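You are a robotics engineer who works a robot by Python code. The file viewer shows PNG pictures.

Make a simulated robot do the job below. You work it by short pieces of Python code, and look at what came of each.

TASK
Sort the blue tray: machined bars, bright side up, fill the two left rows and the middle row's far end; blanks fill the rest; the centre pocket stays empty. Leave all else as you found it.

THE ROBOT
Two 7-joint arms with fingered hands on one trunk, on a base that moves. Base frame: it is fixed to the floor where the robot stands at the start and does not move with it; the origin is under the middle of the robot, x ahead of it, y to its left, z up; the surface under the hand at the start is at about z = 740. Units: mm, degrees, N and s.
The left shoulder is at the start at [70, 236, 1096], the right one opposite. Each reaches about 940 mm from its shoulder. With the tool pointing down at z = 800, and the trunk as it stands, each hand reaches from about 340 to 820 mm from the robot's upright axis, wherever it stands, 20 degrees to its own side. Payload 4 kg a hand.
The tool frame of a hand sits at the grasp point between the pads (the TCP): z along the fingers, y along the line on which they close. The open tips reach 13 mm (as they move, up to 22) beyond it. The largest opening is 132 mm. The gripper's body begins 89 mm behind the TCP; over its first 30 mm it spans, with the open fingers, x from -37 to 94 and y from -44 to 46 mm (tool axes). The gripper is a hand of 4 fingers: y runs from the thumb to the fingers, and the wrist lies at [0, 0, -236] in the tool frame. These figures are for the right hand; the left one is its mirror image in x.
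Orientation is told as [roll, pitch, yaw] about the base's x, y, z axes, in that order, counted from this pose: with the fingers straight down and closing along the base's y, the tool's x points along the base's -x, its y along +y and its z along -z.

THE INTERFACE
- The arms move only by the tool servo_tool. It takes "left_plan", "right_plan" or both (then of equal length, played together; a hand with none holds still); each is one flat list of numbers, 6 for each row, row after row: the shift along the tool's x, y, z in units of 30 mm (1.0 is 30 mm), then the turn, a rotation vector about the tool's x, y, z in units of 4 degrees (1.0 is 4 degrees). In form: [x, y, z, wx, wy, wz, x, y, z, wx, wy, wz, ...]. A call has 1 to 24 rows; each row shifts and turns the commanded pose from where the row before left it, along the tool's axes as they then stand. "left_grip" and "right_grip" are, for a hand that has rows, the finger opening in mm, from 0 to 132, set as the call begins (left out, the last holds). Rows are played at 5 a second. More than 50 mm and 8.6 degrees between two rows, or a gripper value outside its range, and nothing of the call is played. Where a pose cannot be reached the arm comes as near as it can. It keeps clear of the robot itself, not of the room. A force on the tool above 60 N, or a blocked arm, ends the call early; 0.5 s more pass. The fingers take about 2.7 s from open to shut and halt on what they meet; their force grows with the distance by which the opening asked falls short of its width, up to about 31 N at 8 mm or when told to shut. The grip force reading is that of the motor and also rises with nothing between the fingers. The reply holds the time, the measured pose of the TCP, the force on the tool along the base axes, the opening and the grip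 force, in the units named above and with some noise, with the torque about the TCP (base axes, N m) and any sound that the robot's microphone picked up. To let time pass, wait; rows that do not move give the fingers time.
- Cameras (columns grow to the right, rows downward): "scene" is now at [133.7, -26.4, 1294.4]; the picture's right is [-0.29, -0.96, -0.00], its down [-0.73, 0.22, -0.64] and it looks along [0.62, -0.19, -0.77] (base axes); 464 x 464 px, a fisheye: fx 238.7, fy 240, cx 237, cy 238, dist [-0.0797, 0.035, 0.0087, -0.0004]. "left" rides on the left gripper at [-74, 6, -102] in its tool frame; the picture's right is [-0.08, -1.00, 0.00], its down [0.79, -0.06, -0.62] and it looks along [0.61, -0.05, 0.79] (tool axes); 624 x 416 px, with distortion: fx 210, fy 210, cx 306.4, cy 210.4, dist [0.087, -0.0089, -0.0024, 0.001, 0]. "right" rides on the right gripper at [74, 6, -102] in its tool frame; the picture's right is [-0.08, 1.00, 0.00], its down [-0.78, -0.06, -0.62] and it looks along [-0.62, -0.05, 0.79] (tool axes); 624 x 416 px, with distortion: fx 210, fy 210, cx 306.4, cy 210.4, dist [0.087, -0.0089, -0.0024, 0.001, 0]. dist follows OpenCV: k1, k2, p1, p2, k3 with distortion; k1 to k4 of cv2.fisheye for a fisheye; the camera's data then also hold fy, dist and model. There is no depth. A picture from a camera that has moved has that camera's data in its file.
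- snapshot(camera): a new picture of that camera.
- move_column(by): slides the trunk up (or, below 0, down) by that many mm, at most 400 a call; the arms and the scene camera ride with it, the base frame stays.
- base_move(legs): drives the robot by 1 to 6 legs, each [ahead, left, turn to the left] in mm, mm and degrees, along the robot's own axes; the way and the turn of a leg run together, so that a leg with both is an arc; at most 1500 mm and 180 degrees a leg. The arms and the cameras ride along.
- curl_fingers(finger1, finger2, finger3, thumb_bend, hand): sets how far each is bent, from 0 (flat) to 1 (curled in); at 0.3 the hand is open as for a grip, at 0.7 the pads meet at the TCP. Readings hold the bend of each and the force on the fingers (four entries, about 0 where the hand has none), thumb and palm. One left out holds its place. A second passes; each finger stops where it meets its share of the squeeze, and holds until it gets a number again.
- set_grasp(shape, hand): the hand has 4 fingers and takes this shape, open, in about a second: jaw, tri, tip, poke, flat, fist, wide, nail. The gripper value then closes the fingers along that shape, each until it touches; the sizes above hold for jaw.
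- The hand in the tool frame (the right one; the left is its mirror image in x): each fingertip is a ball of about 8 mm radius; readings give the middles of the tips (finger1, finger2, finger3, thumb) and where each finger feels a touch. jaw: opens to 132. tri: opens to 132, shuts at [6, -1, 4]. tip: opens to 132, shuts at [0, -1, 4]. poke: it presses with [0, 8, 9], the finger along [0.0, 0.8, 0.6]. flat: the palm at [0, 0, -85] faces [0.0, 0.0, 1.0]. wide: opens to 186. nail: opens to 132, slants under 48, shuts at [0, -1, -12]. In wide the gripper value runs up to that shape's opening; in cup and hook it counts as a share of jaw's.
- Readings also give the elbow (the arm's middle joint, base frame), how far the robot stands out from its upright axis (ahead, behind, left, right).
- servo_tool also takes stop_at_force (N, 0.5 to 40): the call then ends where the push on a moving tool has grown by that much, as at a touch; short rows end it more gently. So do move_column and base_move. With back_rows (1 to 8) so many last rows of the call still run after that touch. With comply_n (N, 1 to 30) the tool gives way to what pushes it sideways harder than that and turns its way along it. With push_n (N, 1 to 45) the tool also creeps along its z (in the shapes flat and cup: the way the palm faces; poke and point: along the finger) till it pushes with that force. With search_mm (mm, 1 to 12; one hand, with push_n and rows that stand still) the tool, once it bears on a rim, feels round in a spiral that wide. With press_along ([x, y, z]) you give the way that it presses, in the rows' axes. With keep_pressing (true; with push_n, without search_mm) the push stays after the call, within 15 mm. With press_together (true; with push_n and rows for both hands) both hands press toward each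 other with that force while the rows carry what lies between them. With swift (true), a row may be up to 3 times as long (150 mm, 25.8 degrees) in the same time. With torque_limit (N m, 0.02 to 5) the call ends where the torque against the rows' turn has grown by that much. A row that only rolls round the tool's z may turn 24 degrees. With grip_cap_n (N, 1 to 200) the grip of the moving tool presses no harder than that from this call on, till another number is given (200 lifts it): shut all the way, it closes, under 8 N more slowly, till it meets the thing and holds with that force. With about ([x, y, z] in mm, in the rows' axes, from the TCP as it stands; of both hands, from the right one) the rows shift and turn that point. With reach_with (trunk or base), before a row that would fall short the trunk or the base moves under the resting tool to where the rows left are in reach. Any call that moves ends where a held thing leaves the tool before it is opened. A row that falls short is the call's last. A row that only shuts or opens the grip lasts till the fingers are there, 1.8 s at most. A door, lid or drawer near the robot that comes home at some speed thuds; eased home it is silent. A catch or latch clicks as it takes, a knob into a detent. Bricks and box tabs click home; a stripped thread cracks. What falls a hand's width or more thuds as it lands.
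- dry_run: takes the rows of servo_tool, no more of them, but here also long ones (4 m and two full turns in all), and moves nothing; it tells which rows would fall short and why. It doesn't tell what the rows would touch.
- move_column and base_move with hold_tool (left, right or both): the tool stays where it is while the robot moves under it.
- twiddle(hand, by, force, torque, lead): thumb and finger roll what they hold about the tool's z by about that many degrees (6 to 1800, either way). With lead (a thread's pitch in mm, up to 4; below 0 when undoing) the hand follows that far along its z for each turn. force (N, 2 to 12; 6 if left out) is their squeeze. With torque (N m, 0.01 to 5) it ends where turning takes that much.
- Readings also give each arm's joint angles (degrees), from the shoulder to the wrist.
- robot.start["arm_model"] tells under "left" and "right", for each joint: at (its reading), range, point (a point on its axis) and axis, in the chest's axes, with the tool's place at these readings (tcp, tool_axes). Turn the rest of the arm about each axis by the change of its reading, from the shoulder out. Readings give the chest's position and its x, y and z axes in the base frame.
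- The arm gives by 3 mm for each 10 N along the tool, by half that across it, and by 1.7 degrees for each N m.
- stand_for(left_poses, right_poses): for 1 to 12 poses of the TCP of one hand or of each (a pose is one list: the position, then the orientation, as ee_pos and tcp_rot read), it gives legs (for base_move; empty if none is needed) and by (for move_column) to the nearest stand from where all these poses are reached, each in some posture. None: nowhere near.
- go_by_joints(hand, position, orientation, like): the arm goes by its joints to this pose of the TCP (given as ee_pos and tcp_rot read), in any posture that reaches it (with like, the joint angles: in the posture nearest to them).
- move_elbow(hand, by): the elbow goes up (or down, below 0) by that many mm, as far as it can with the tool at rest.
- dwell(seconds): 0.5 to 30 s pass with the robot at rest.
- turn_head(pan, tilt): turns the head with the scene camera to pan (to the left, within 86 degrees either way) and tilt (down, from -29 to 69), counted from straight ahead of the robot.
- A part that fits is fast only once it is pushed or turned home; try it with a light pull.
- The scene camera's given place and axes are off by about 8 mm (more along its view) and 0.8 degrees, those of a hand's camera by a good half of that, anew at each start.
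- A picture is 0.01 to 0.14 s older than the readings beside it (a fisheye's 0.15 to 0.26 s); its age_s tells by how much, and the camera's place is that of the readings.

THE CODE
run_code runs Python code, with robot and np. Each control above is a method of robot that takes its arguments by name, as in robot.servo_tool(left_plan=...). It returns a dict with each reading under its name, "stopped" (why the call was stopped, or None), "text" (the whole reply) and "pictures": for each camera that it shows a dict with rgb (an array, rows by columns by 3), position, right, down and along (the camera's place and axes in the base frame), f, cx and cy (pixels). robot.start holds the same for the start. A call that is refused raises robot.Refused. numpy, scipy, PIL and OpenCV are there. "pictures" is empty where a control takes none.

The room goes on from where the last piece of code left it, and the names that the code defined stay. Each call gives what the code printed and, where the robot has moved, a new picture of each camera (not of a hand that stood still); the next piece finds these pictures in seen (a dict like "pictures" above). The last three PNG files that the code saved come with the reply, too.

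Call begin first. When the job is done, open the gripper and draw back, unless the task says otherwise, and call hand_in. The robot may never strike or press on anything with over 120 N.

Request:
begin()

```text
The code runs in /workdir/runs/start0.
clock: 0.0
left_ee_pos: [409.9, 1.5, 897.6]
left_tcp_rot: [0.1, 0.0, 0.0]
left_contact_force: [0.7, -0.6, 1.9]
left_moment: [0.02, 0.01, -0.02]
left_gripper_width: 131.6
left_gripper_force: 0.0
left_shape: jaw
left_bend: [0.3, 0.3, 0.3, 0.3]
left_finger forces: [0.0, 0.0, 0.0, 0.0, 0.0, 0.1]
left_fingertips: [[-23.0, 74.3, 4.5], [-0.1, 73.9, 4.5], [23.3, 73.8, 5.0], [-0.4, -76.3, 4.7]]
left_joint angles: [112.5, 14.0, -92.7, 113.4, -83.7, 21.0, -79.9]
left_elbow: [389.2, 289.4, 1225.3]
right_ee_pos: [344.7, -420.9, 975.1]
right_tcp_rot: [-0.1, 0.1, -0.1]
right_contact_force: [-0.2, -0.3, -0.3]
right_moment: [0.0, -0.02, 0.0]
right_gripper_width: 131.9
right_gripper_force: 0.0
right_shape: jaw
right_bend: [0.3, 0.3, 0.3, 0.3]
right_finger forces: [0.0, 0.1, 0.1, 0.1, 0.0, 0.0]
right_fingertips: [[23.4, 73.6, 4.8], [0.5, 73.8, 5.6], [-23.0, 73.9, 4.3], [0.0, -74.9, 3.6]]
right_joint angles: [9.2, 121.7, 8.9, 128.0, -83.4, 35.8, 40.1]
right_elbow: [69.1, -524.8, 1285.8]
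trunk travel left (down, up): [-575.0, 365.0]
robot x, y, heading: [-1.3, 1.4, 0.0]
stands out: [511.0, 288.0, 347.0, 616.0]
chest position: [3.3, -1.7, 1095.7]
chest axes: [[1.0, 0.0, -0.0026], [0.0, 1.0, 0.0015], [0.0026, -0.0015, 1.0]]
head pan, tilt: [-17.0, 49.8]
at 0 s; pictures: scene, right, left
```

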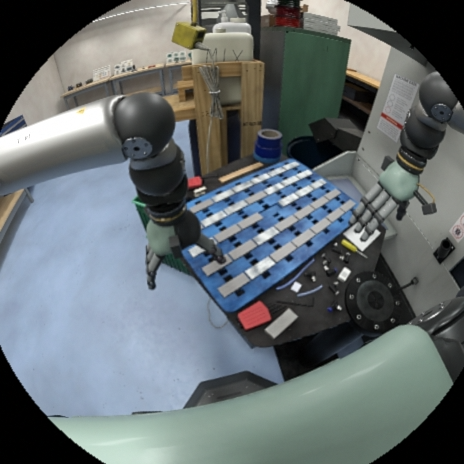

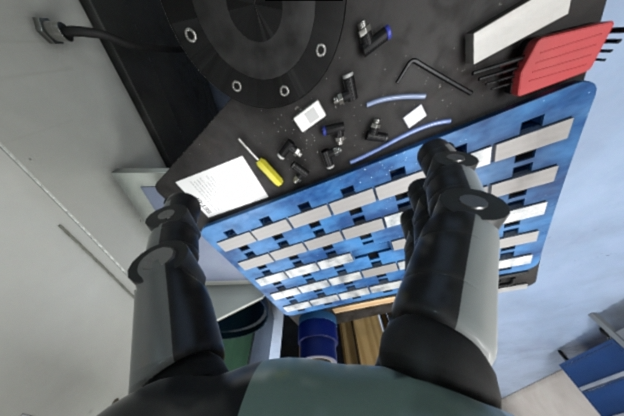

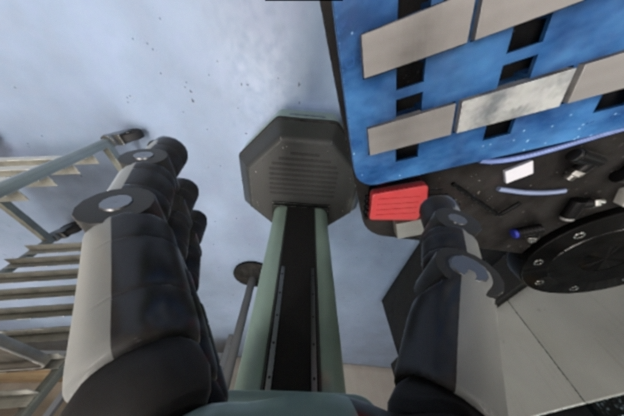

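```python
import cv2, numpy as np
from PIL import Image
print(robot.start.keys())
P=robot.start['pictures']
for k,v in P.items():
    print(k,{a:b for a,b in v.items() if a!='rgb'})
im=P['scene']['rgb']
Image.fromarray(im[140:360,160:400]).resize((1200,1100),Image.LANCZOS).save('s.png')
Image.fromarray(P['right']['rgb']).resize((1248,832),Image.LANCZOS).save('r.png')
print(robot.start['arm_model'])
```

```text
dict_keys(['stopped', 'text', 'clock', 'left_ee_pos', 'left_tcp_rot', 'left_contact_force', 'left_moment', 'left_gripper_width', 'left_gripper_force', 'left_shape', 'left_bend', 'left_finger forces', 'left_fingertips', 'left_joint angles', 'left_elbow', 'right_ee_pos', 'right_tcp_rot', 'right_contact_force', 'right_moment', 'right_gripper_width', 'right_gripper_force', 'right_shape', 'right_bend', 'right_finger forces', 'right_fingertips', 'right_joint angles', 'right_elbow', 'trunk travel left (down, up)', 'robot x, y, heading', 'stands out', 'chest position', 'chest axes', 'head pan, tilt', 'pictures', 'arm_model'])
scene {'position': array([ 133.7,  -26.4, 1294.4]), 'right': array([-2.919e-01, -9.564e-01, -6.000e-04]), 'down': array([-0.7322,  0.2239, -0.6432]), 'along': array([ 0.6153, -0.1873, -0.7657]), 'f': 238.7, 'cx': 237.0, 'cy': 238.0, 'fy': 240.0, 'dist': array([-0.0797,  0.035 ,  0.0087, -0.0004]), 'model': 'fisheye', 'age_s': 0.168}
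right {'position': array([ 272.3, -412.6, 1077.3]), 'right': array([7.78e-02, 9.97e-01, 3.00e-04]), 'down': array([ 0.7864, -0.0615,  0.6146]), 'along': array([ 0.6128, -0.0476, -0.7888]), 'f': 210.0, 'cx': 306.4, 'cy': 210.4, 'fy': 210.0, 'dist': array([ 0.087 , -0.0089, -0.0024,  0.001 ,  0.    ]), 'model': 'radial', 'age_s': 0.054}
left {'position': array([483.9,   7.4, 999.4]), 'right': array([ 0.0782, -0.997 , -0.0024]), 'down': array([-0.7837, -0.0629,  0.6179]), 'along': array([-0.6162, -0.0464, -0.7862]), 'f': 210.0, 'cx': 306.4, 'cy': 210.4, 'fy': 210.0, 'dist': array([ 0.087 , -0.0089, -0.0024,  0.001 ,  0.    ]), 'model': 'radial', 'age_s': 0.052}
{'left': {'at': [112.49, 14.04, -92.73, 113.43, -83.67, 21.0, -79.94], 'range': [[-66.0, 170.0], [-23.0, 147.0], [-147.0, 147.0], [2.0, 144.0], [-84.0, 84.0], [-115.0, 115.0], [-172.0, 172.0]], 'point': [[67.1, 163.9, 0.2], [67.1, 237.1, 0.1], [160.4, 262.5, 39.0], [385.7, 291.1, 131.3], [377.0, 9.9, 114.1], [405.0, 4.8, 41.0], [405.2, 4.8, -14.0]], 'axis': [[0.0, -1.0, 0.0015], [-0.3849, 0.0014, 0.923], [-0.8954, -0.2431, -0.3731], [0.3738, 0.0448, -0.9264], [-0.9178, 0.1623, -0.3625], [0.1745, 0.9847, -0.001], [-0.0042, 0.0017, 1.0]], 'slides': [False, False, False, False, False, False, False], 'tcp': [406.0, 4.4, -195.4], 'tool_axes': [[-1.0, -0.0001, -0.0042], [-0.0001, 1.0, -0.0017], [0.0042, -0.0017, -1.0]]}, 'right': {'at': [9.22, 121.7, 8.88, 128.0, -83.4, 35.77, 40.09], 'range': [[-66.0, 170.0], [-23.0, 147.0], [-147.0, 147.0], [2.0, 144.0], [-84.0, 84.0], [-115.0, 115.0], [-172.0, 172.0]], 'point': [[67.1, -160.6, 0.7], [67.1, -233.9, 0.8], [58.2, -322.5, 55.0], [67.3, -526.6, 190.4], [308.9, -381.4, 183.4], [338.7, -416.7, 119.9], [339.0, -416.8, 64.9]], 'axis': [[0.0, -1.0, 0.0015], [-0.9867, -0.0002, -0.1627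], [-0.0855, -0.8501, 0.5197], [-0.2892, 0.5203, 0.8035], [0.5196, -0.6197, 0.5883], [0.7654, 0.6436, 0.0019], [0.0043, -0.0023, -1.0]], 'slides': [False, False, False, False, False, False, False], 'tcp': [339.7, -417.2, -116.5], 'tool_axes': [[-1.0, 0.0006, -0.0043], [0.0006, 1.0, -0.0023], [0.0043, -0.0023, -1.0]]}}
at 0 s; pictures: s.png, r.png
```

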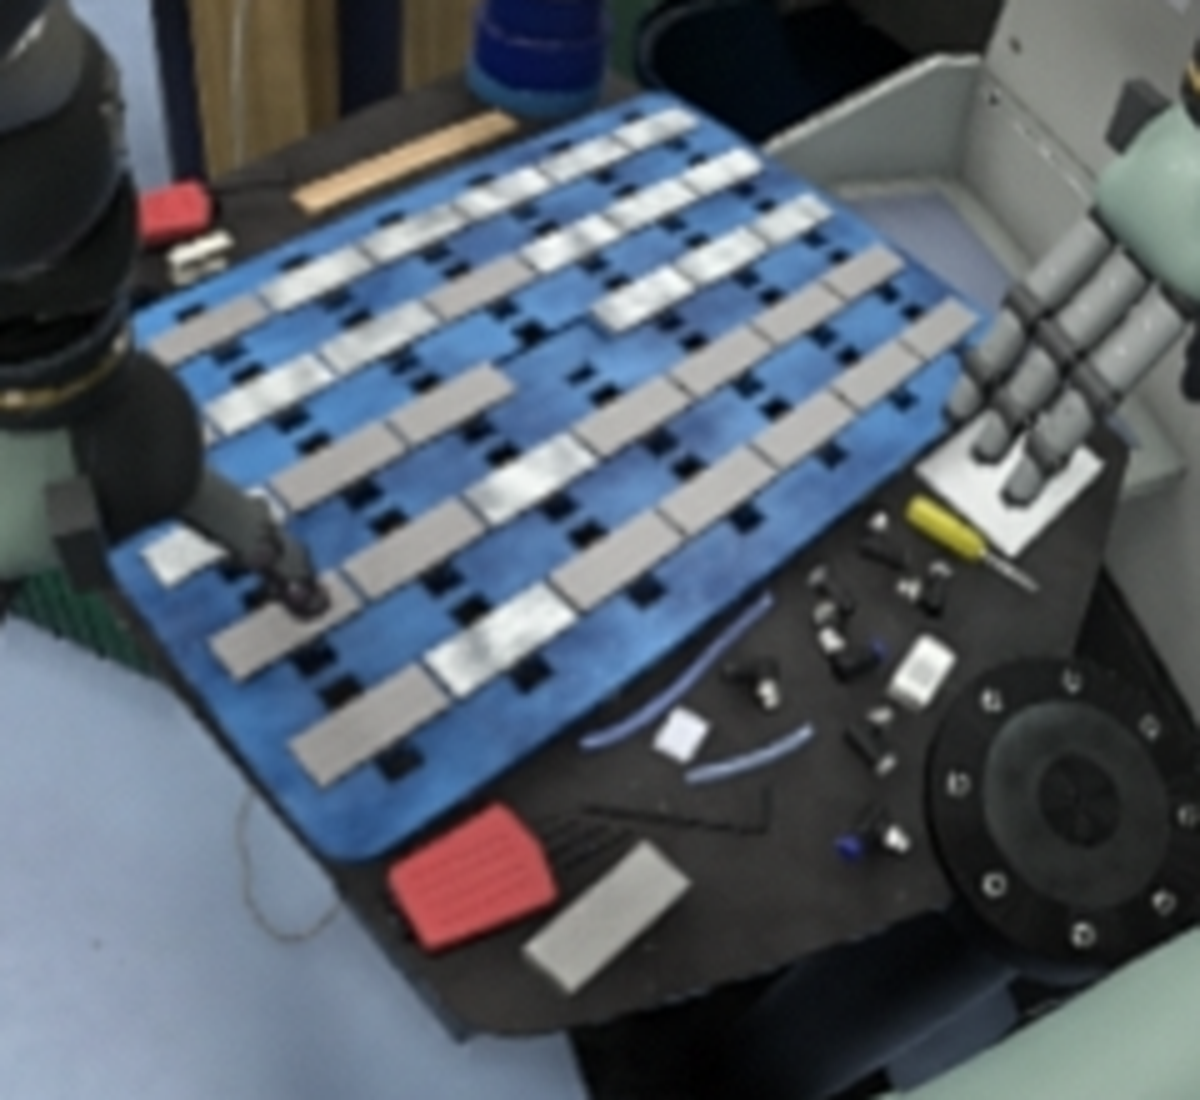

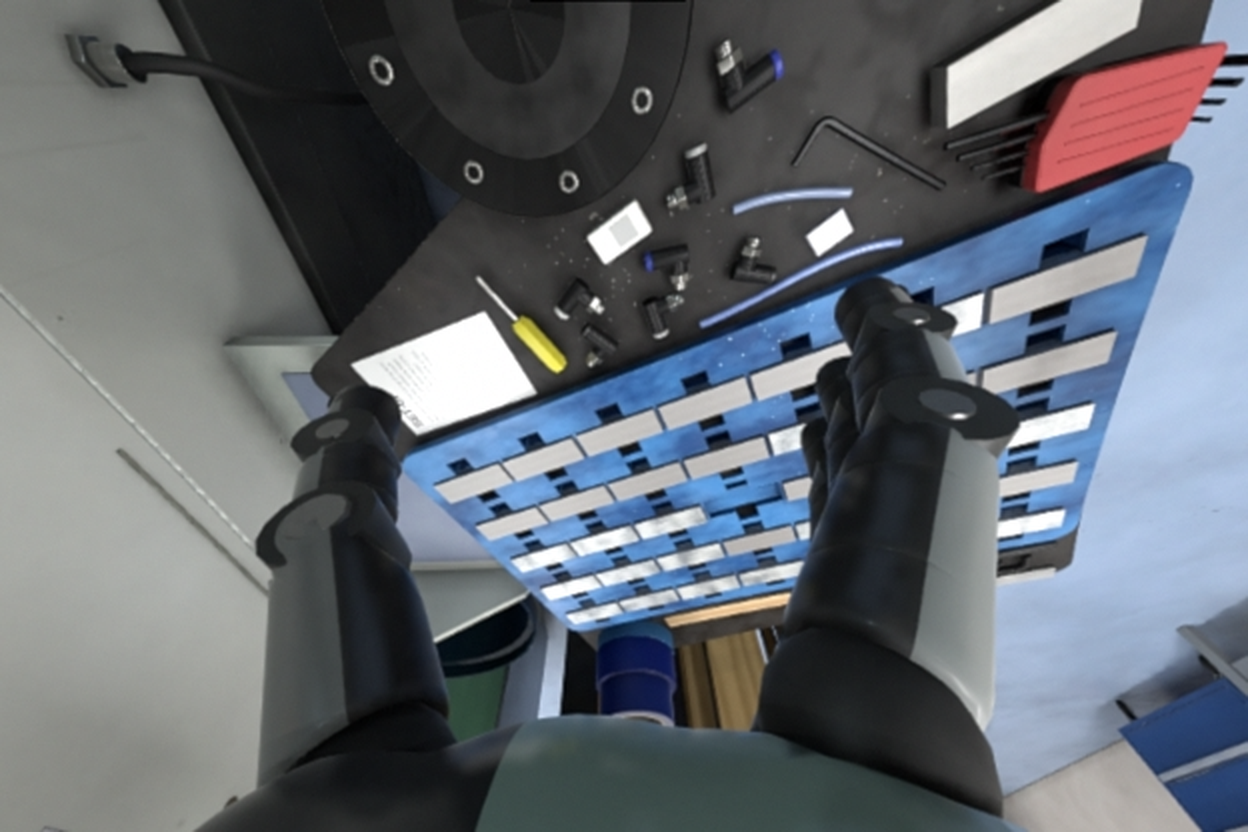

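```python
from scipy.spatial.transform import Rotation as Rot
def proj(c,X):
    X=np.asarray(X,float); d=X-c['position']
    x=d@c['right']; y=d@c['down']; z=d@c['along']
    k=c['dist']
    if c['model']=='fisheye':
        r=np.hypot(x,y); th=np.arctan2(r,z)
        td=th*(1+k[0]*th**2+k[1]*th**4+k[2]*th**6+k[3]*th**8)
        s=td/np.maximum(r,1e-9)
        return np.stack([c['cx']+c['f']*x*s,c['cy']+c['fy']*y*s],-1)
    zz=np.where(z>1e-6,z,1e-6)
    a=x/zz;b=y/zz;r2=a*a+b*b
    rad=1+k[0]*r2+k[1]*r2**2+k[4]*r2**3
    u=a*rad+2*k[2]*a*b+k[3]*(r2+2*a*a); v=b*rad+k[2]*(r2+2*b*b)+2*k[3]*a*b
    bad=(r2>4.5)|(z<=0)
    return np.stack([np.where(bad,-1e4,c['cx']+c['f']*u),np.where(bad,-1e4,c['cy']+c['fy']*v)],-1)
def ray(c,uv):
    uv=np.asarray(uv,float).reshape(-1,1,2)
    K=np.array([[c['f'],0,c['cx']],[0,c['fy'],c['cy']],[0,0,1.]])
    if c['model']=='fisheye':
        p=cv2.fisheye.undistortPoints(uv,K,np.array(c['dist'],float)).reshape(-1,2)
    else:
        p=cv2.undistortPointsIter(uv,K,np.array(c['dist'],float),None,None,(cv2.TERM_CRITERIA_COUNT|cv2.TERM_CRITERIA_EPS,100,1e-9)).reshape(-1,2)
    d=p[:,:1]*c['right']+p[:,1:]*c['down']+c['along']
    return d/np.linalg.norm(d,axis=1,keepdims=True)
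def onplane(c,uv,z):
    d=ray(c,uv); t=(z-c['position'][2])/d[:,2]
    return c['position']+d*t[:,None]
def ortho(c,z,x0=100,x1=1000,y0=-700,y1=200,s=1.3,grid=100):
    # picture: up=+x, left=+y
    H=int((x1-x0)*s);W=int((y1-y0)*s)
    xs=x1-(np.arange(H)+.5)/s; ys=y1-(np.arange(W)+.5)/s
    X=np.stack([np.repeat(xs[:,None],W,1),np.repeat(ys[None],H,0),np.full((H,W),z)],-1)
    uv=proj(c,X).astype(np.float32)
    o=cv2.remap(c['rgb'],uv[...,0],uv[...,1],cv2.INTER_CUBIC)
    if grid:
        for x in range(int(np.ceil(x0/grid)*grid),int(x1)+1,grid):
            r=int((x1-x)*s); cv2.line(o,(0,r),(12,r),(255,255,0),1); cv2.putText(o,str(x),(14,r+4),0,0.45,(255,255,0),1)
            for y in range(int(np.ceil(y0/grid)*grid),int(y1)+1,grid):
                cv2.drawMarker(o,(int((y1-y)*s),r),(255,0,0),cv2.MARKER_CROSS,7,1)
        for y in range(int(np.ceil(y0/grid)*grid),int(y1)+1,grid):
            cc=int((y1-y)*s); cv2.putText(o,str(y),(cc-15,14),0,0.45,(255,255,0),1)
    return o
def save(a,n,sc=1):
    im=Image.fromarray(a)
    if sc!=1: im=im.resize((int(im.width*sc),int(im.height*sc)),Image.LANCZOS)
    im.save(n)
save(ortho(P['scene'],755),'a.png'); save(ortho(P['right'],755),'b.png'); save(ortho(P['left'],755),'c.png')
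```

```text
at 0 s; pictures: a.png, b.png, c.png
```

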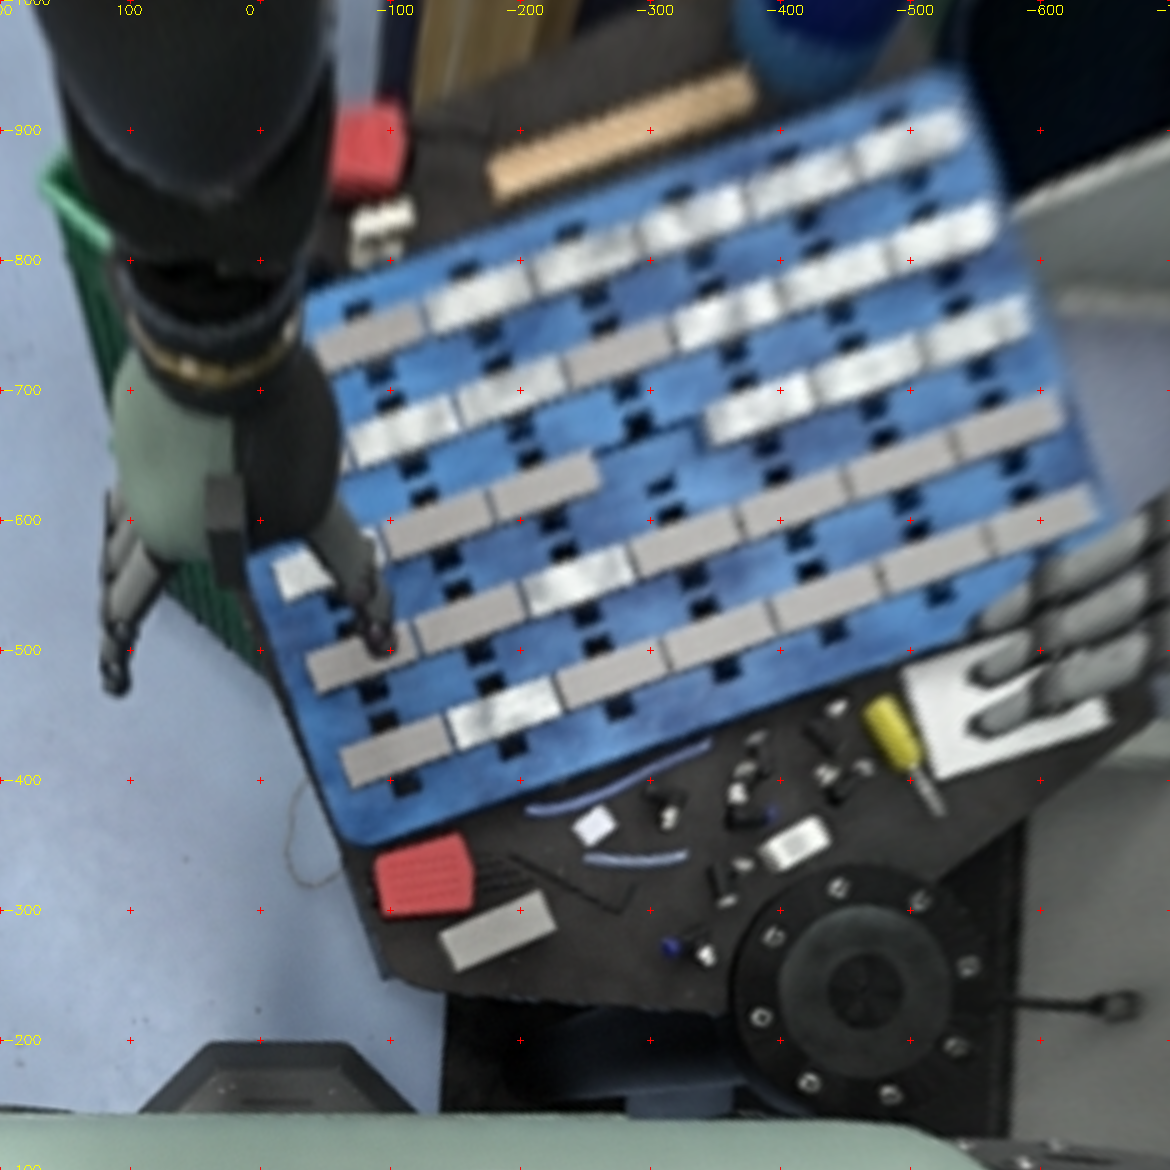

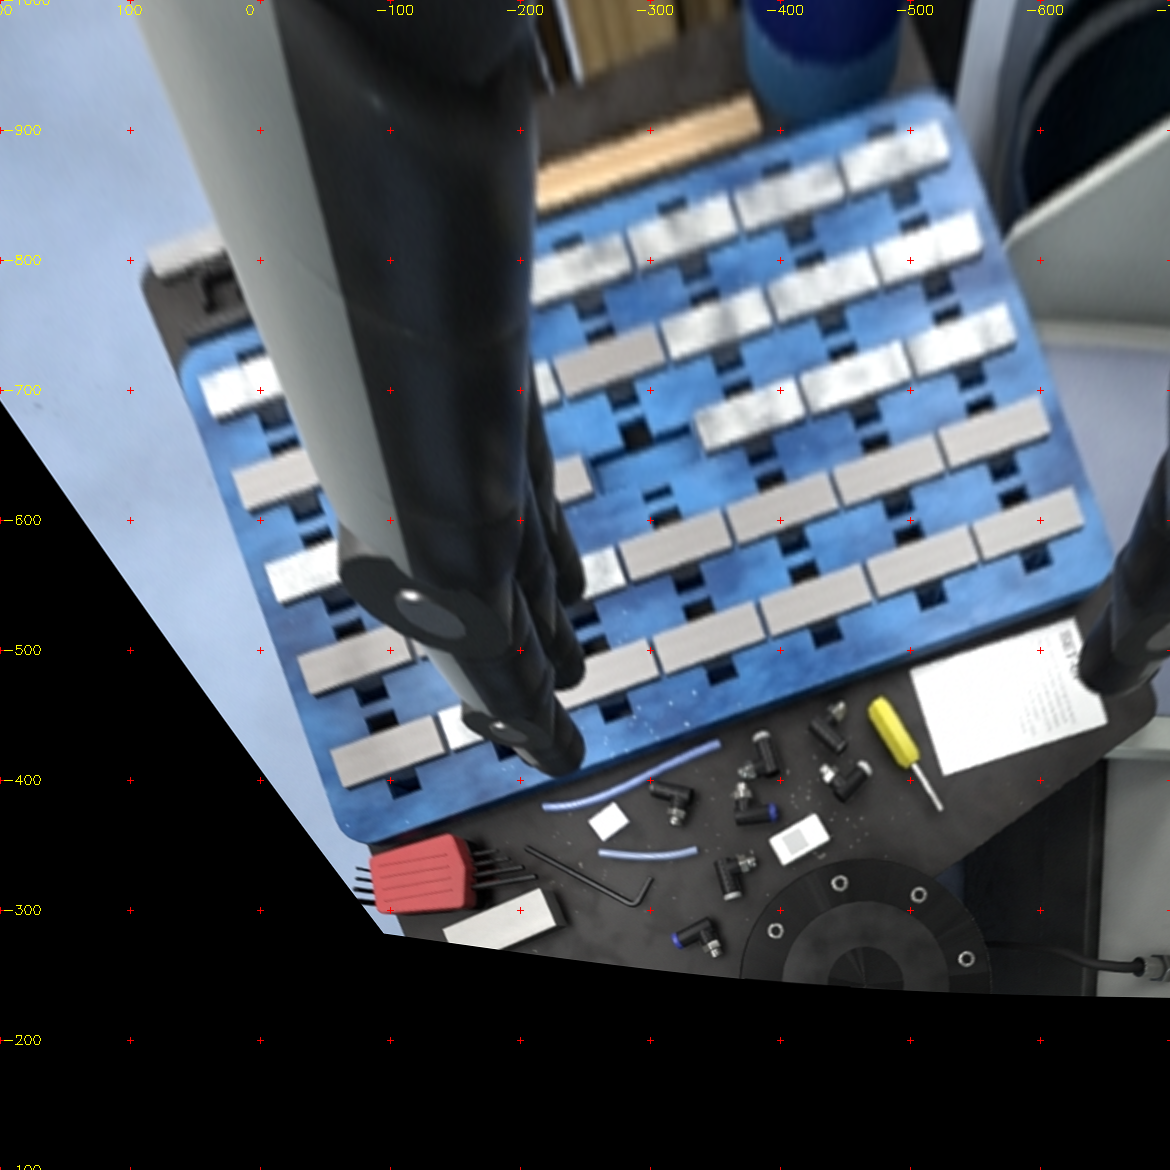

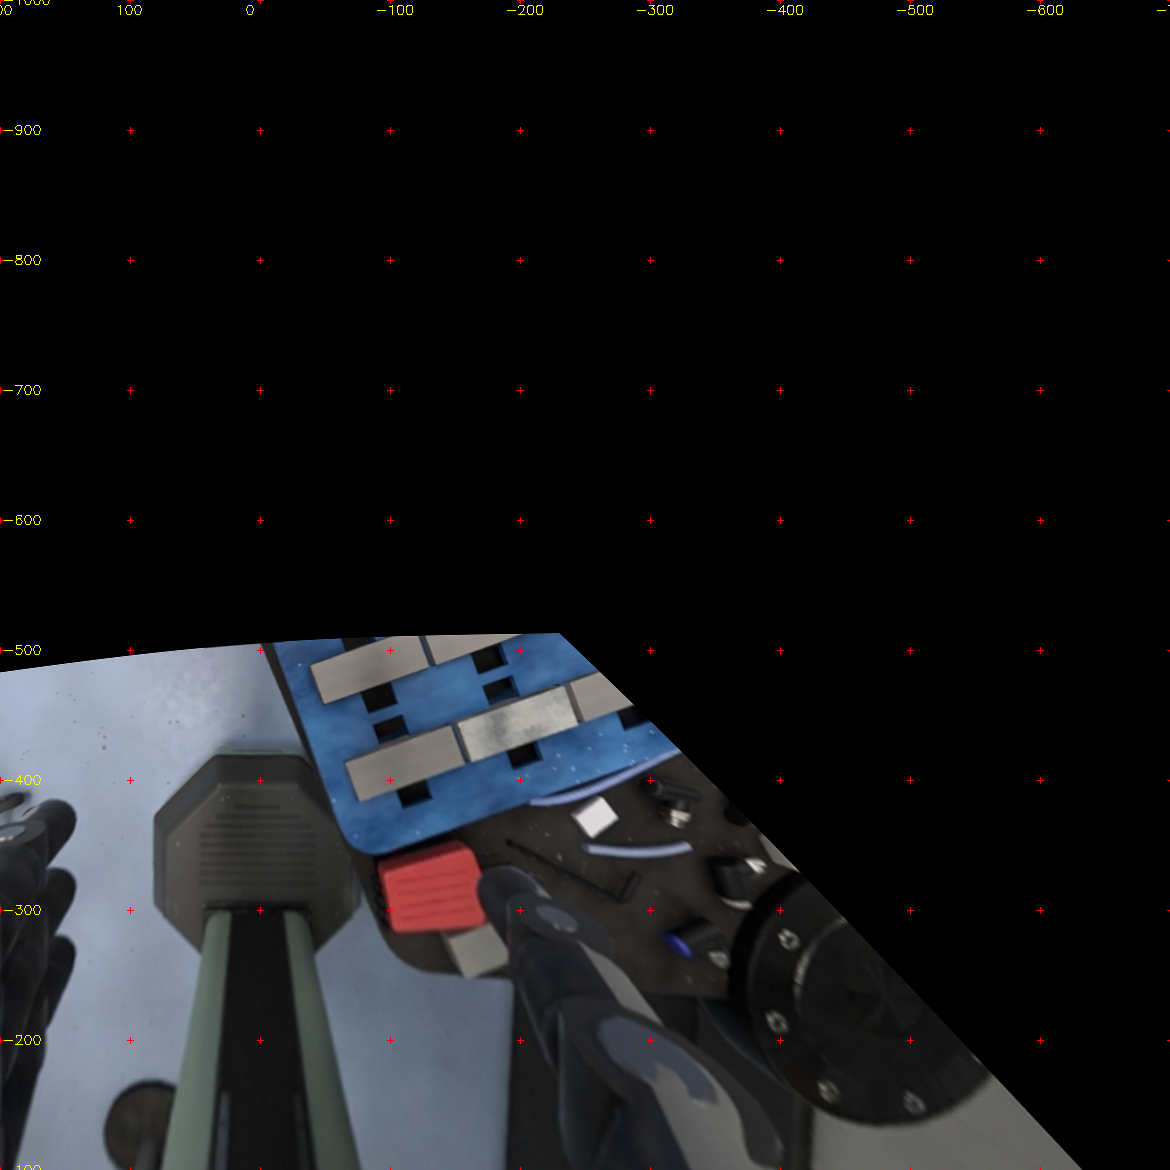

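```python
R0=np.diag([-1.,1,-1])
def rpy2R(r): return Rot.from_euler('xyz',r,degrees=True).as_matrix()@R0
def R2rpy(R): return Rot.from_matrix(R@R0).as_euler('xyz',degrees=True)
last=robot.start
def pose(h,r=None):
    r=r or last
    return np.array(r[h+'_ee_pos'],float), rpy2R(r[h+'_tcp_rot'])
def rows_to(p0,Ra,p1,Rb,step=30,rstep=6,nmin=1):
    rv=Rot.from_matrix(Ra.T@Rb).as_rotvec(degrees=True)
    n=int(max(nmin,np.ceil(np.linalg.norm(p1-p0)/step),np.ceil(np.linalg.norm(rv)/rstep)))
    out=[];Rc=Ra.copy()
    for i in range(n):
        out.append(list(Rc.T@(p1-p0)/n/30)+list(rv/n/4))
        Rc=Rc@Rot.from_rotvec(rv/n,degrees=True).as_matrix()
    return out
def flat(rows): return [float(x) for r in rows for x in r]
def show(r,h):
    print('t',r['clock'],'stop',r['stopped'],'|',h,r[h+'_ee_pos'],r[h+'_tcp_rot'],'F',r[h+'_contact_force'],'w',r[h+'_gripper_width'],'gf',r[h+'_gripper_force'])
def do(r):
    global last
    last=r; return r
def goto(h,p,rpy,step=30,rstep=6,grip=None,quiet=False,**kw):
    p0,Ra=pose(h); Rb=rpy2R(rpy) if np.ndim(rpy)==1 else rpy
    rows=rows_to(p0,Ra,np.array(p,float),Rb,step,rstep)
    while rows:
        a={h+'_plan':flat(rows[:24])}; rows=rows[24:]
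        if grip is not None: a[h+'_grip']=grip
        r=do(robot.servo_tool(**a,**kw))
        if r['stopped']: break
    if not quiet or r['stopped']: show(r,h)
    return r
def dry(h,p,rpy):
    p0,Ra=pose(h); rows=rows_to(p0,Ra,np.array(p,float),rpy2R(rpy),60,12)
    return robot.dry_run(**{h+'_plan':flat(rows[:24])})['text']
pk={(1,2):(740,-85),(2,1):(630,-20),(2,4):(720,-272),(3,1):(560,-48),(4,3):(555,-245),(5,2):(452,-188),(3,4):(650,-298)}
for h in ['right','left']:
  for yaw in [-68.8,111.2]:
    try:
        r=robot.stand_for(**{h+'_poses':[[x,y,750,0,0,yaw] for x,y in pk.values()]}); print(h,yaw,r['text'][:300])
    except robot.Refused as e: print(e)
print(dry('right',[650,-298,900],[0,0,-68.8]))
print(dry('right',[740,-85,750],[0,0,-68.8]))
print(dry('left',[420,250,980],[0,0,0]))
```

```text
right -68.8 legs: [[75.0, 75.0, 0.0], [0.0, 0.0, 15.0]]
by: 0.0
right 111.2 legs: [[75.0, 75.0, 0.0], [0.0, 0.0, 15.0]]
by: 0.0
left -68.8 legs: [[150.0, 0.0, 0.0], [0.0, 0.0, -30.0]]
by: -100.0
left 111.2 legs: [[150.0, 0.0, 0.0], [0.0, 0.0, -30.0]]
by: -100.0
right hand would fall short: row 6 (row 6: joint 2, 5 at its end (1 is at the shoulder); short by 30.0 mm and 6.0 degrees; another posture of the arm reaches the last pose; with reach_with the robot looks for a place from which the rows are in reach)
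right fingertips at the last pose, as now bent (base frame): [[710.0, -247.0, 897.0], [718.0, -269.0, 897.0], [726.0, -290.0, 897.0], [579.0, -323.0, 898.0]]
right hand would fall short: row 6, 7, 8, 9, 10 (row 6: joint 1, 2 at its end (1 is at the shoulder); short by 7.0 mm and 1.0 degrees; another posture of the arm reaches the last pose; with reach_with the robot looks for a place from which the rows are in reach)
right fingertips at the last pose, as now bent (base frame): [[800.0, -34.0, 748.0], [808.0, -56.0, 748.0], [816.0, -77.0, 748.0], [669.0, -110.0, 749.0]]
every row is in reach
left fingertips at the last pose, as now bent (base frame): [[443.0, 325.0, 975.0], [420.0, 325.0, 975.0], [397.0, 325.0, 975.0], [420.0, 175.0, 976.0]]
at 0 s; pictures: scene
```

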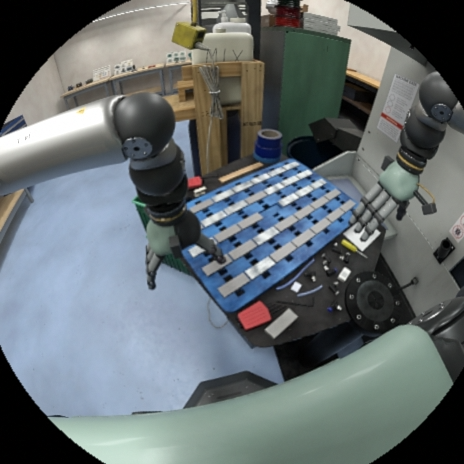

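```python
goto('left',[420,300,980],[0,0,0])
print(last['left_joint angles'],last['left_elbow'])
S0=robot.snapshot(camera='scene')['pictures']['scene']
save(ortho(S0,755),'a.png')
do(robot.turn_head(pan=-60,tilt=55)); S1=robot.snapshot(camera='scene')['pictures']['scene']; save(S1['rgb'],'b.png',2)
do(robot.turn_head(pan=0,tilt=69)); S2=robot.snapshot(camera='scene')['pictures']['scene']; save(S2['rgb'],'c.png',2)
do(robot.turn_head(pan=-17,tilt=50))
```

```text
t 3.3 stop None | left [419.2, 300.1, 981.2] [0.1, 0.0, 0.0] F [0.2, 0.0, 0.7] w 131.6 gf 0.1
[153.4, 51.0, -132.4, 122.2, -81.5, 36.0, -120.5] [195.0, 488.2, 1296.3]
at 8 s; pictures: scene, left, a.png, b.png, c.png
```

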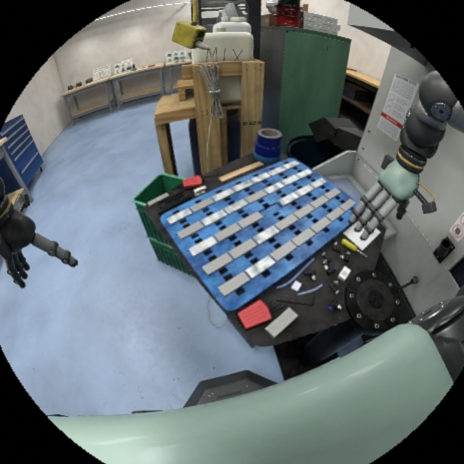

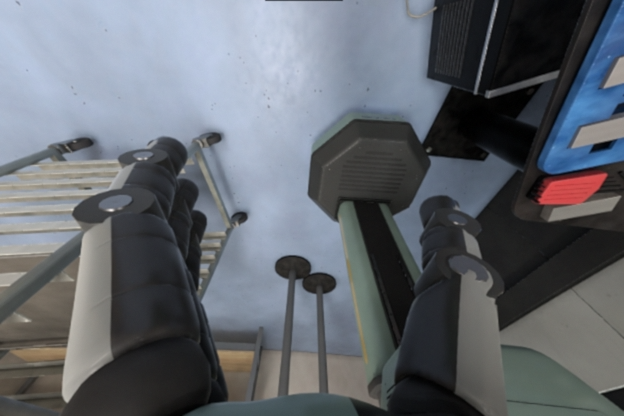

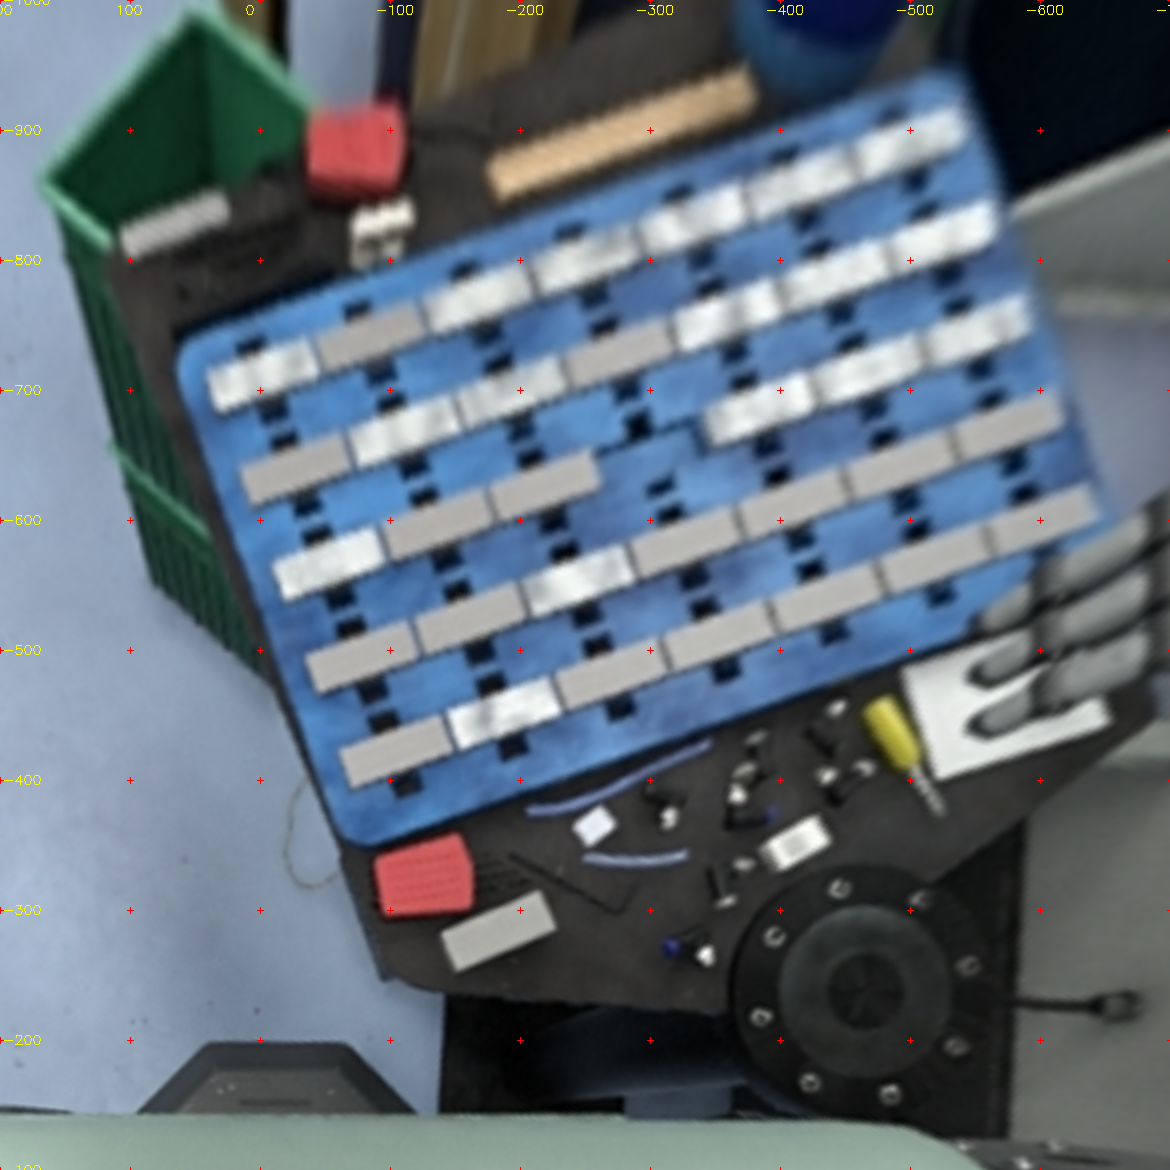

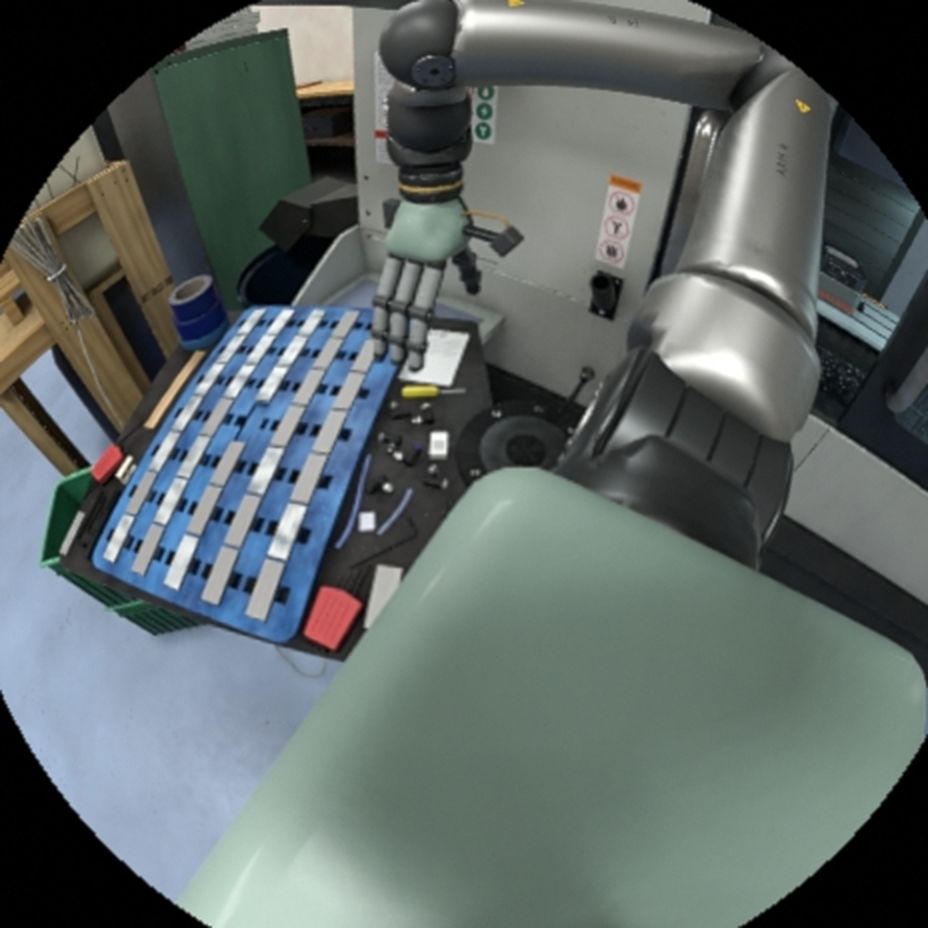

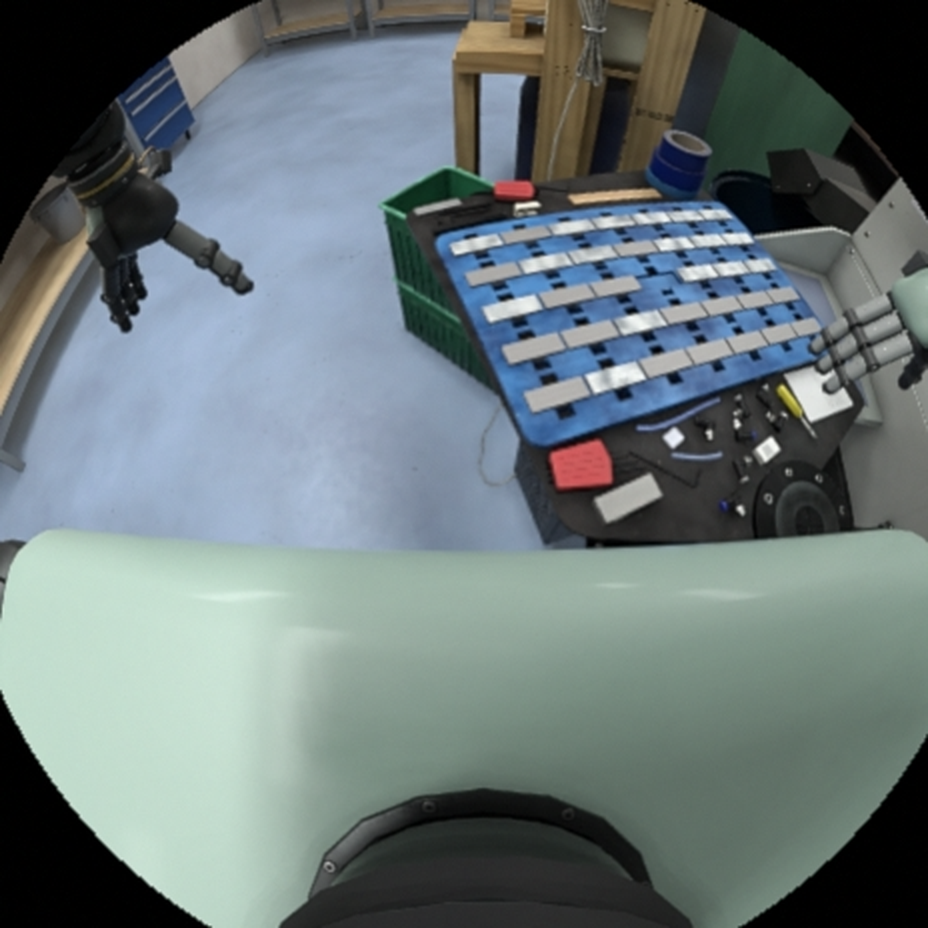

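```python
print(dry('right',[520,-500,880],[0,0,0]))
r=goto('right',[500,-480,880],[0,0,0])
print(last['right_joint angles'],last['right_elbow'])
c=robot.snapshot(camera='right')['pictures']['right']
V=[c]
o=ortho(c,741,370,560,-680,-470,5,0)
save(np.rot90(o,1).copy(),'a.png')
```

```text
every row is in reach
right fingertips at the last pose, as now bent (base frame): [[497.0, -425.0, 877.0], [520.0, -425.0, 877.0], [543.0, -425.0, 877.0], [520.0, -574.0, 878.0]]
t 10.3 stop None | right [499.6, -478.9, 881.5] [0.0, 0.1, -0.1] F [0.0, 0.1, 0.6] w 131.9 gf 0.1
[-29.9, 132.2, 12.6, 97.4, -60.3, 32.2, 32.3] [213.0, -486.1, 1288.1]
at 10 s; pictures: scene, right, a.png
```

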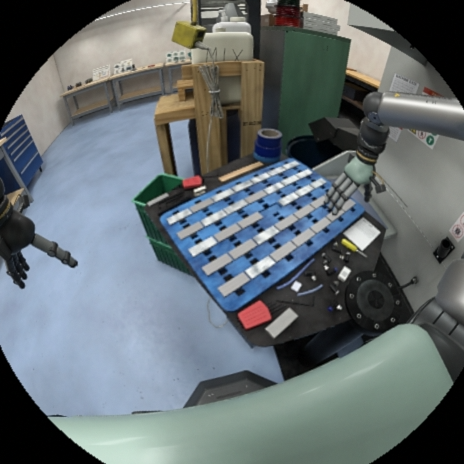

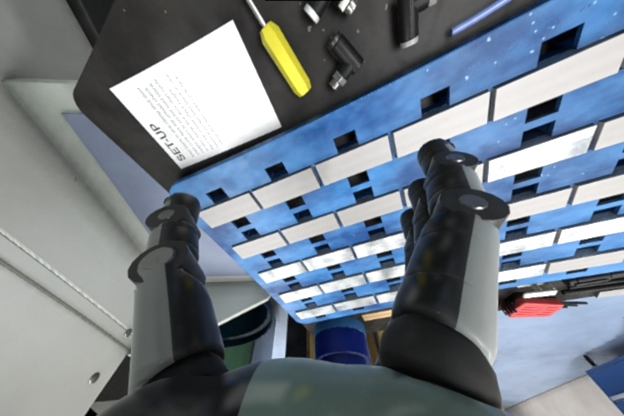

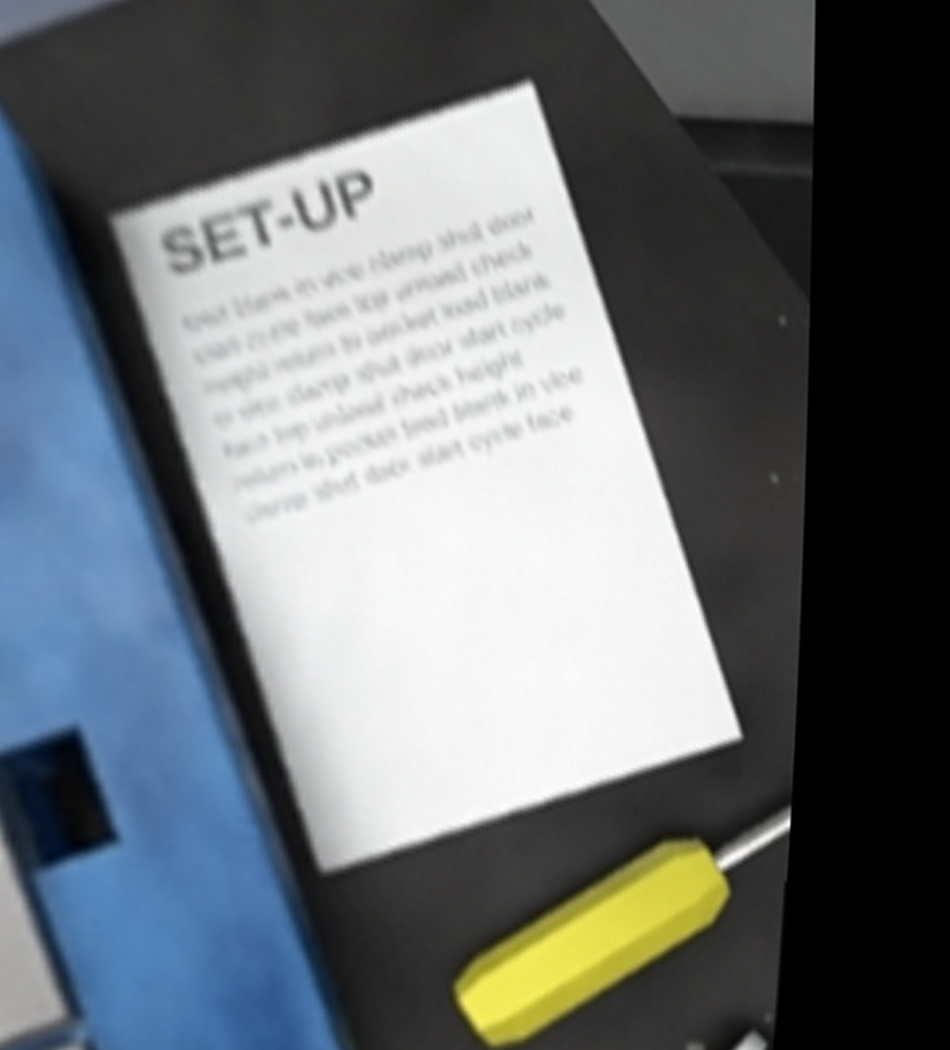

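```python
from scipy.optimize import least_squares
AM=robot.start['arm_model']
def fk(h,q):
    m=AM[h]; R=np.eye(3); t=np.zeros(3); pts=[]
    for i in range(7):
        a=np.array(m['axis'][i]);a=a/np.linalg.norm(a); p=np.array(m['point'][i])
        pts.append(R@p+t)
        Ri=Rot.from_rotvec(a*np.radians(q[i]-m['at'][i])).as_matrix()
        t=t+R@(p-Ri@p); R=R@Ri
    return R@np.array(m['tcp'])+t, R@np.array(m['tool_axes']).T, pts
p,R,pts=fk('right',last['right_joint angles']); print(p+last['chest position'],last['right_ee_pos'],last['chest position'])
def ik(h,p,R,q0):
    rg=np.array(AM[h]['range']);mid=rg.mean(1);hw=(rg[:,1]-rg[:,0])/2
    def f(q):
        a,b,_=fk(h,q)
        return np.r_[(a-p),5*Rot.from_matrix(b.T@R).as_rotvec(degrees=True),1.0*((q-mid)/hw)**3]
    s=least_squares(f,np.clip(q0,rg[:,0]+1,rg[:,1]-1),bounds=(rg[:,0],rg[:,1]),max_nfev=40)
    return s.x,np.linalg.norm(s.fun[:6]),np.min(np.minimum(s.x-rg[:,0],rg[:,1]-s.x))
import time
t0=time.time()
for (bx,by,hd,cz) in [(100,150,0,1096),(100,200,0,1200),(130,200,0,1150),(100,150,-15,1150)]:
    print(bx,by,hd,cz)
    Rb=Rot.from_euler('z',hd,degrees=True).as_matrix()
    for k,(x,y) in pk.items():
      if k in [(1,2),(5,2),(2,4),(2,1)]:
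        for z in (750,830):
            q,e,m=ik('right',Rb.T@(np.array([x,y,z])-[bx,by,cz]),Rb.T@rpy2R([0,0,-68.8]),np.array([60,40,-60,90,-50,30,30.]))
            print('  ',k,z,np.round(q),round(e,1),round(m))
print(time.time()-t0)
```

```text
[ 497.91873147 -478.02477767  886.42703743] [499.6, -478.9, 881.5] [2.8, -0.9, 1096.1]
100 150 0 1096
   (1, 2) 750 [ 102.   24. -122.   68.  -68.   20.  114.] 0.0 16
   (1, 2) 830 [ 113.   23. -128.   71.  -69.   29.  115.] 0.0 15
   (2, 1) 750 [ 105.   30. -119.   99.  -67.   10.  137.] 0.0 17
   (2, 1) 830 [ 118.   29. -122.  102.  -68.   20.  139.] 0.0 16
   (2, 4) 750 [ 102.   41. -123.   63.  -71.   19.   91.] 0.0 13
   (2, 4) 830 [ 114.   40. -132.   66.  -73.   27.   92.] 0.0 11
   (5, 2) 750 [ 109.   74. -119.  134.  -78.   -4.  127.] 0.0 6
   (5, 2) 830 [-24. 120.  20. 138. -64.  13. 131.] 0.0 6
100 200 0 1200
   (1, 2) 750 [  86.   27. -114.   57.  -67.   11.  101.] 0.0 17
   (1, 2) 830 [  98.   29. -121.   66.  -68.   17.  107.] 0.0 16
   (2, 1) 750 [  88.   36. -112.   92.  -66.   -2.  124.] 0.0 18
   (2, 1) 830 [ 101.   37. -118.   99.  -68.    6.  129.] 0.0 16
   (2, 4) 750 [  80.   39. -103.   40.  -72.    9.   72.] 0.0 12
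   (2, 4) 830 [  94.   43. -116.   52.  -73.   17.   80.] 0.0 11
   (5, 2) 750 [ 71.  78. -97. 120. -69. -16. 108.] 0.0 15
   (5, 2) 830 [  94.   82. -106.  128.  -80.   -7.  114.] 0.0 4
130 200 0 1150
   (1, 2) 750 [  95.   34. -118.   74.  -67.   11.  110.] 0.0 17
   (1, 2) 830 [ 107.   34. -124.   79.  -69.   19.  113.] 0.0 15
   (2, 1) 750 [  95.   41. -113.  103.  -70.   -1.  130.] 0.0 14
   (2, 1) 830 [ 111.   40. -121.  109.  -69.   10.  135.] 0.0 15
   (2, 4) 750 [  93.   48. -117.   63.  -69.   13.   85.] 0.0 15
   (2, 4) 830 [ 107.   49. -126.   68.  -73.   19.   87.] 0.0 11
   (5, 2) 750 [ 74.  85. -93. 130. -77. -13. 113.] 0.0 7
   (5, 2) 830 [-16. 118.  -4. 137. -57.   4. 120.] 0.0 7
100 150 -15 1150
   (1, 2) 750 [  90.   -9. -131.   31.  -66.   34.  101.] 0.1 14
   (1, 2) 830 [  98.   -6. -125.   37.  -74.   33.   99.] 0.0 10
   (2, 1) 750 [  94.    8. -113.   78.  -68.    8.  124.] 0.0 16
   (2, 1) 830 [ 107.    8. -118.   84.  -66.   19.  130.] 0.0 18
   (2, 4) 750 [  90.    7. -137.   30.  -62.   39.   87.] 0.0 10
   (2, 4) 830 [  99.    9. -135.   37.  -69.   40.   85.] 0.0 12
   (5, 2) 750 [  98.   48. -118.  119.  -68.   -6.  122.] 0.0 16
   (5, 2) 830 [ 114.   48. -122.  124.  -69.    5.  127.] 0.0 15
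10.13630986213684
at 10 s; pictures: none, as the robot has not moved
```

```python
cl=robot.snapshot(camera='left')['pictures']['left']
print('ladder',onplane(cl,[(205,137),(238,218),(80,143)],0).round())
print('posts',onplane(cl,[(292,267),(320,283)],0).round())
print('table foot',onplane(cl,[(424,152),(485,160),(452,88),(428,75),(478,95)],0).round())
print('own base',onplane(cl,[(310,160),(350,120),(405,122),(430,160),(310,195),(335,218)],200).round())
goto('right',[480,-420,980],[0,0,0])
do(robot.turn_head(pan=60,tilt=35)); S1=robot.snapshot(camera='scene')['pictures']['scene']; save(S1['rgb'],'b.png',2)
do(robot.turn_head(pan=-30,tilt=50))
```

```text
ladder [[  75.  789.    0.]
 [-452.  695.    0.]
 [ -23. 1388.    0.]]
posts [[ -952.   317.     0.]
 [-1157.    61.     0.]]
table foot [[  82. -339.    0.]
 [  55. -663.    0.]
 [ 364. -329.    0.]
 [ 404. -207.    0.]
 [ 342. -451.    0.]]
own base [[  91.  261.  200.]
 [ 267.  120.  200.]
 [ 272.  -95.  200.]
 [ 125. -260.  200.]
 [ -96.  245.  200.]
 [-236.   95.  200.]]
t 11.5 stop None | right [479.7, -421.0, 980.6] [-0.1, 0.0, 0.0] F [0.3, 0.0, -0.8] w 131.9 gf 0.2
at 15 s; pictures: scene, right, b.png
```

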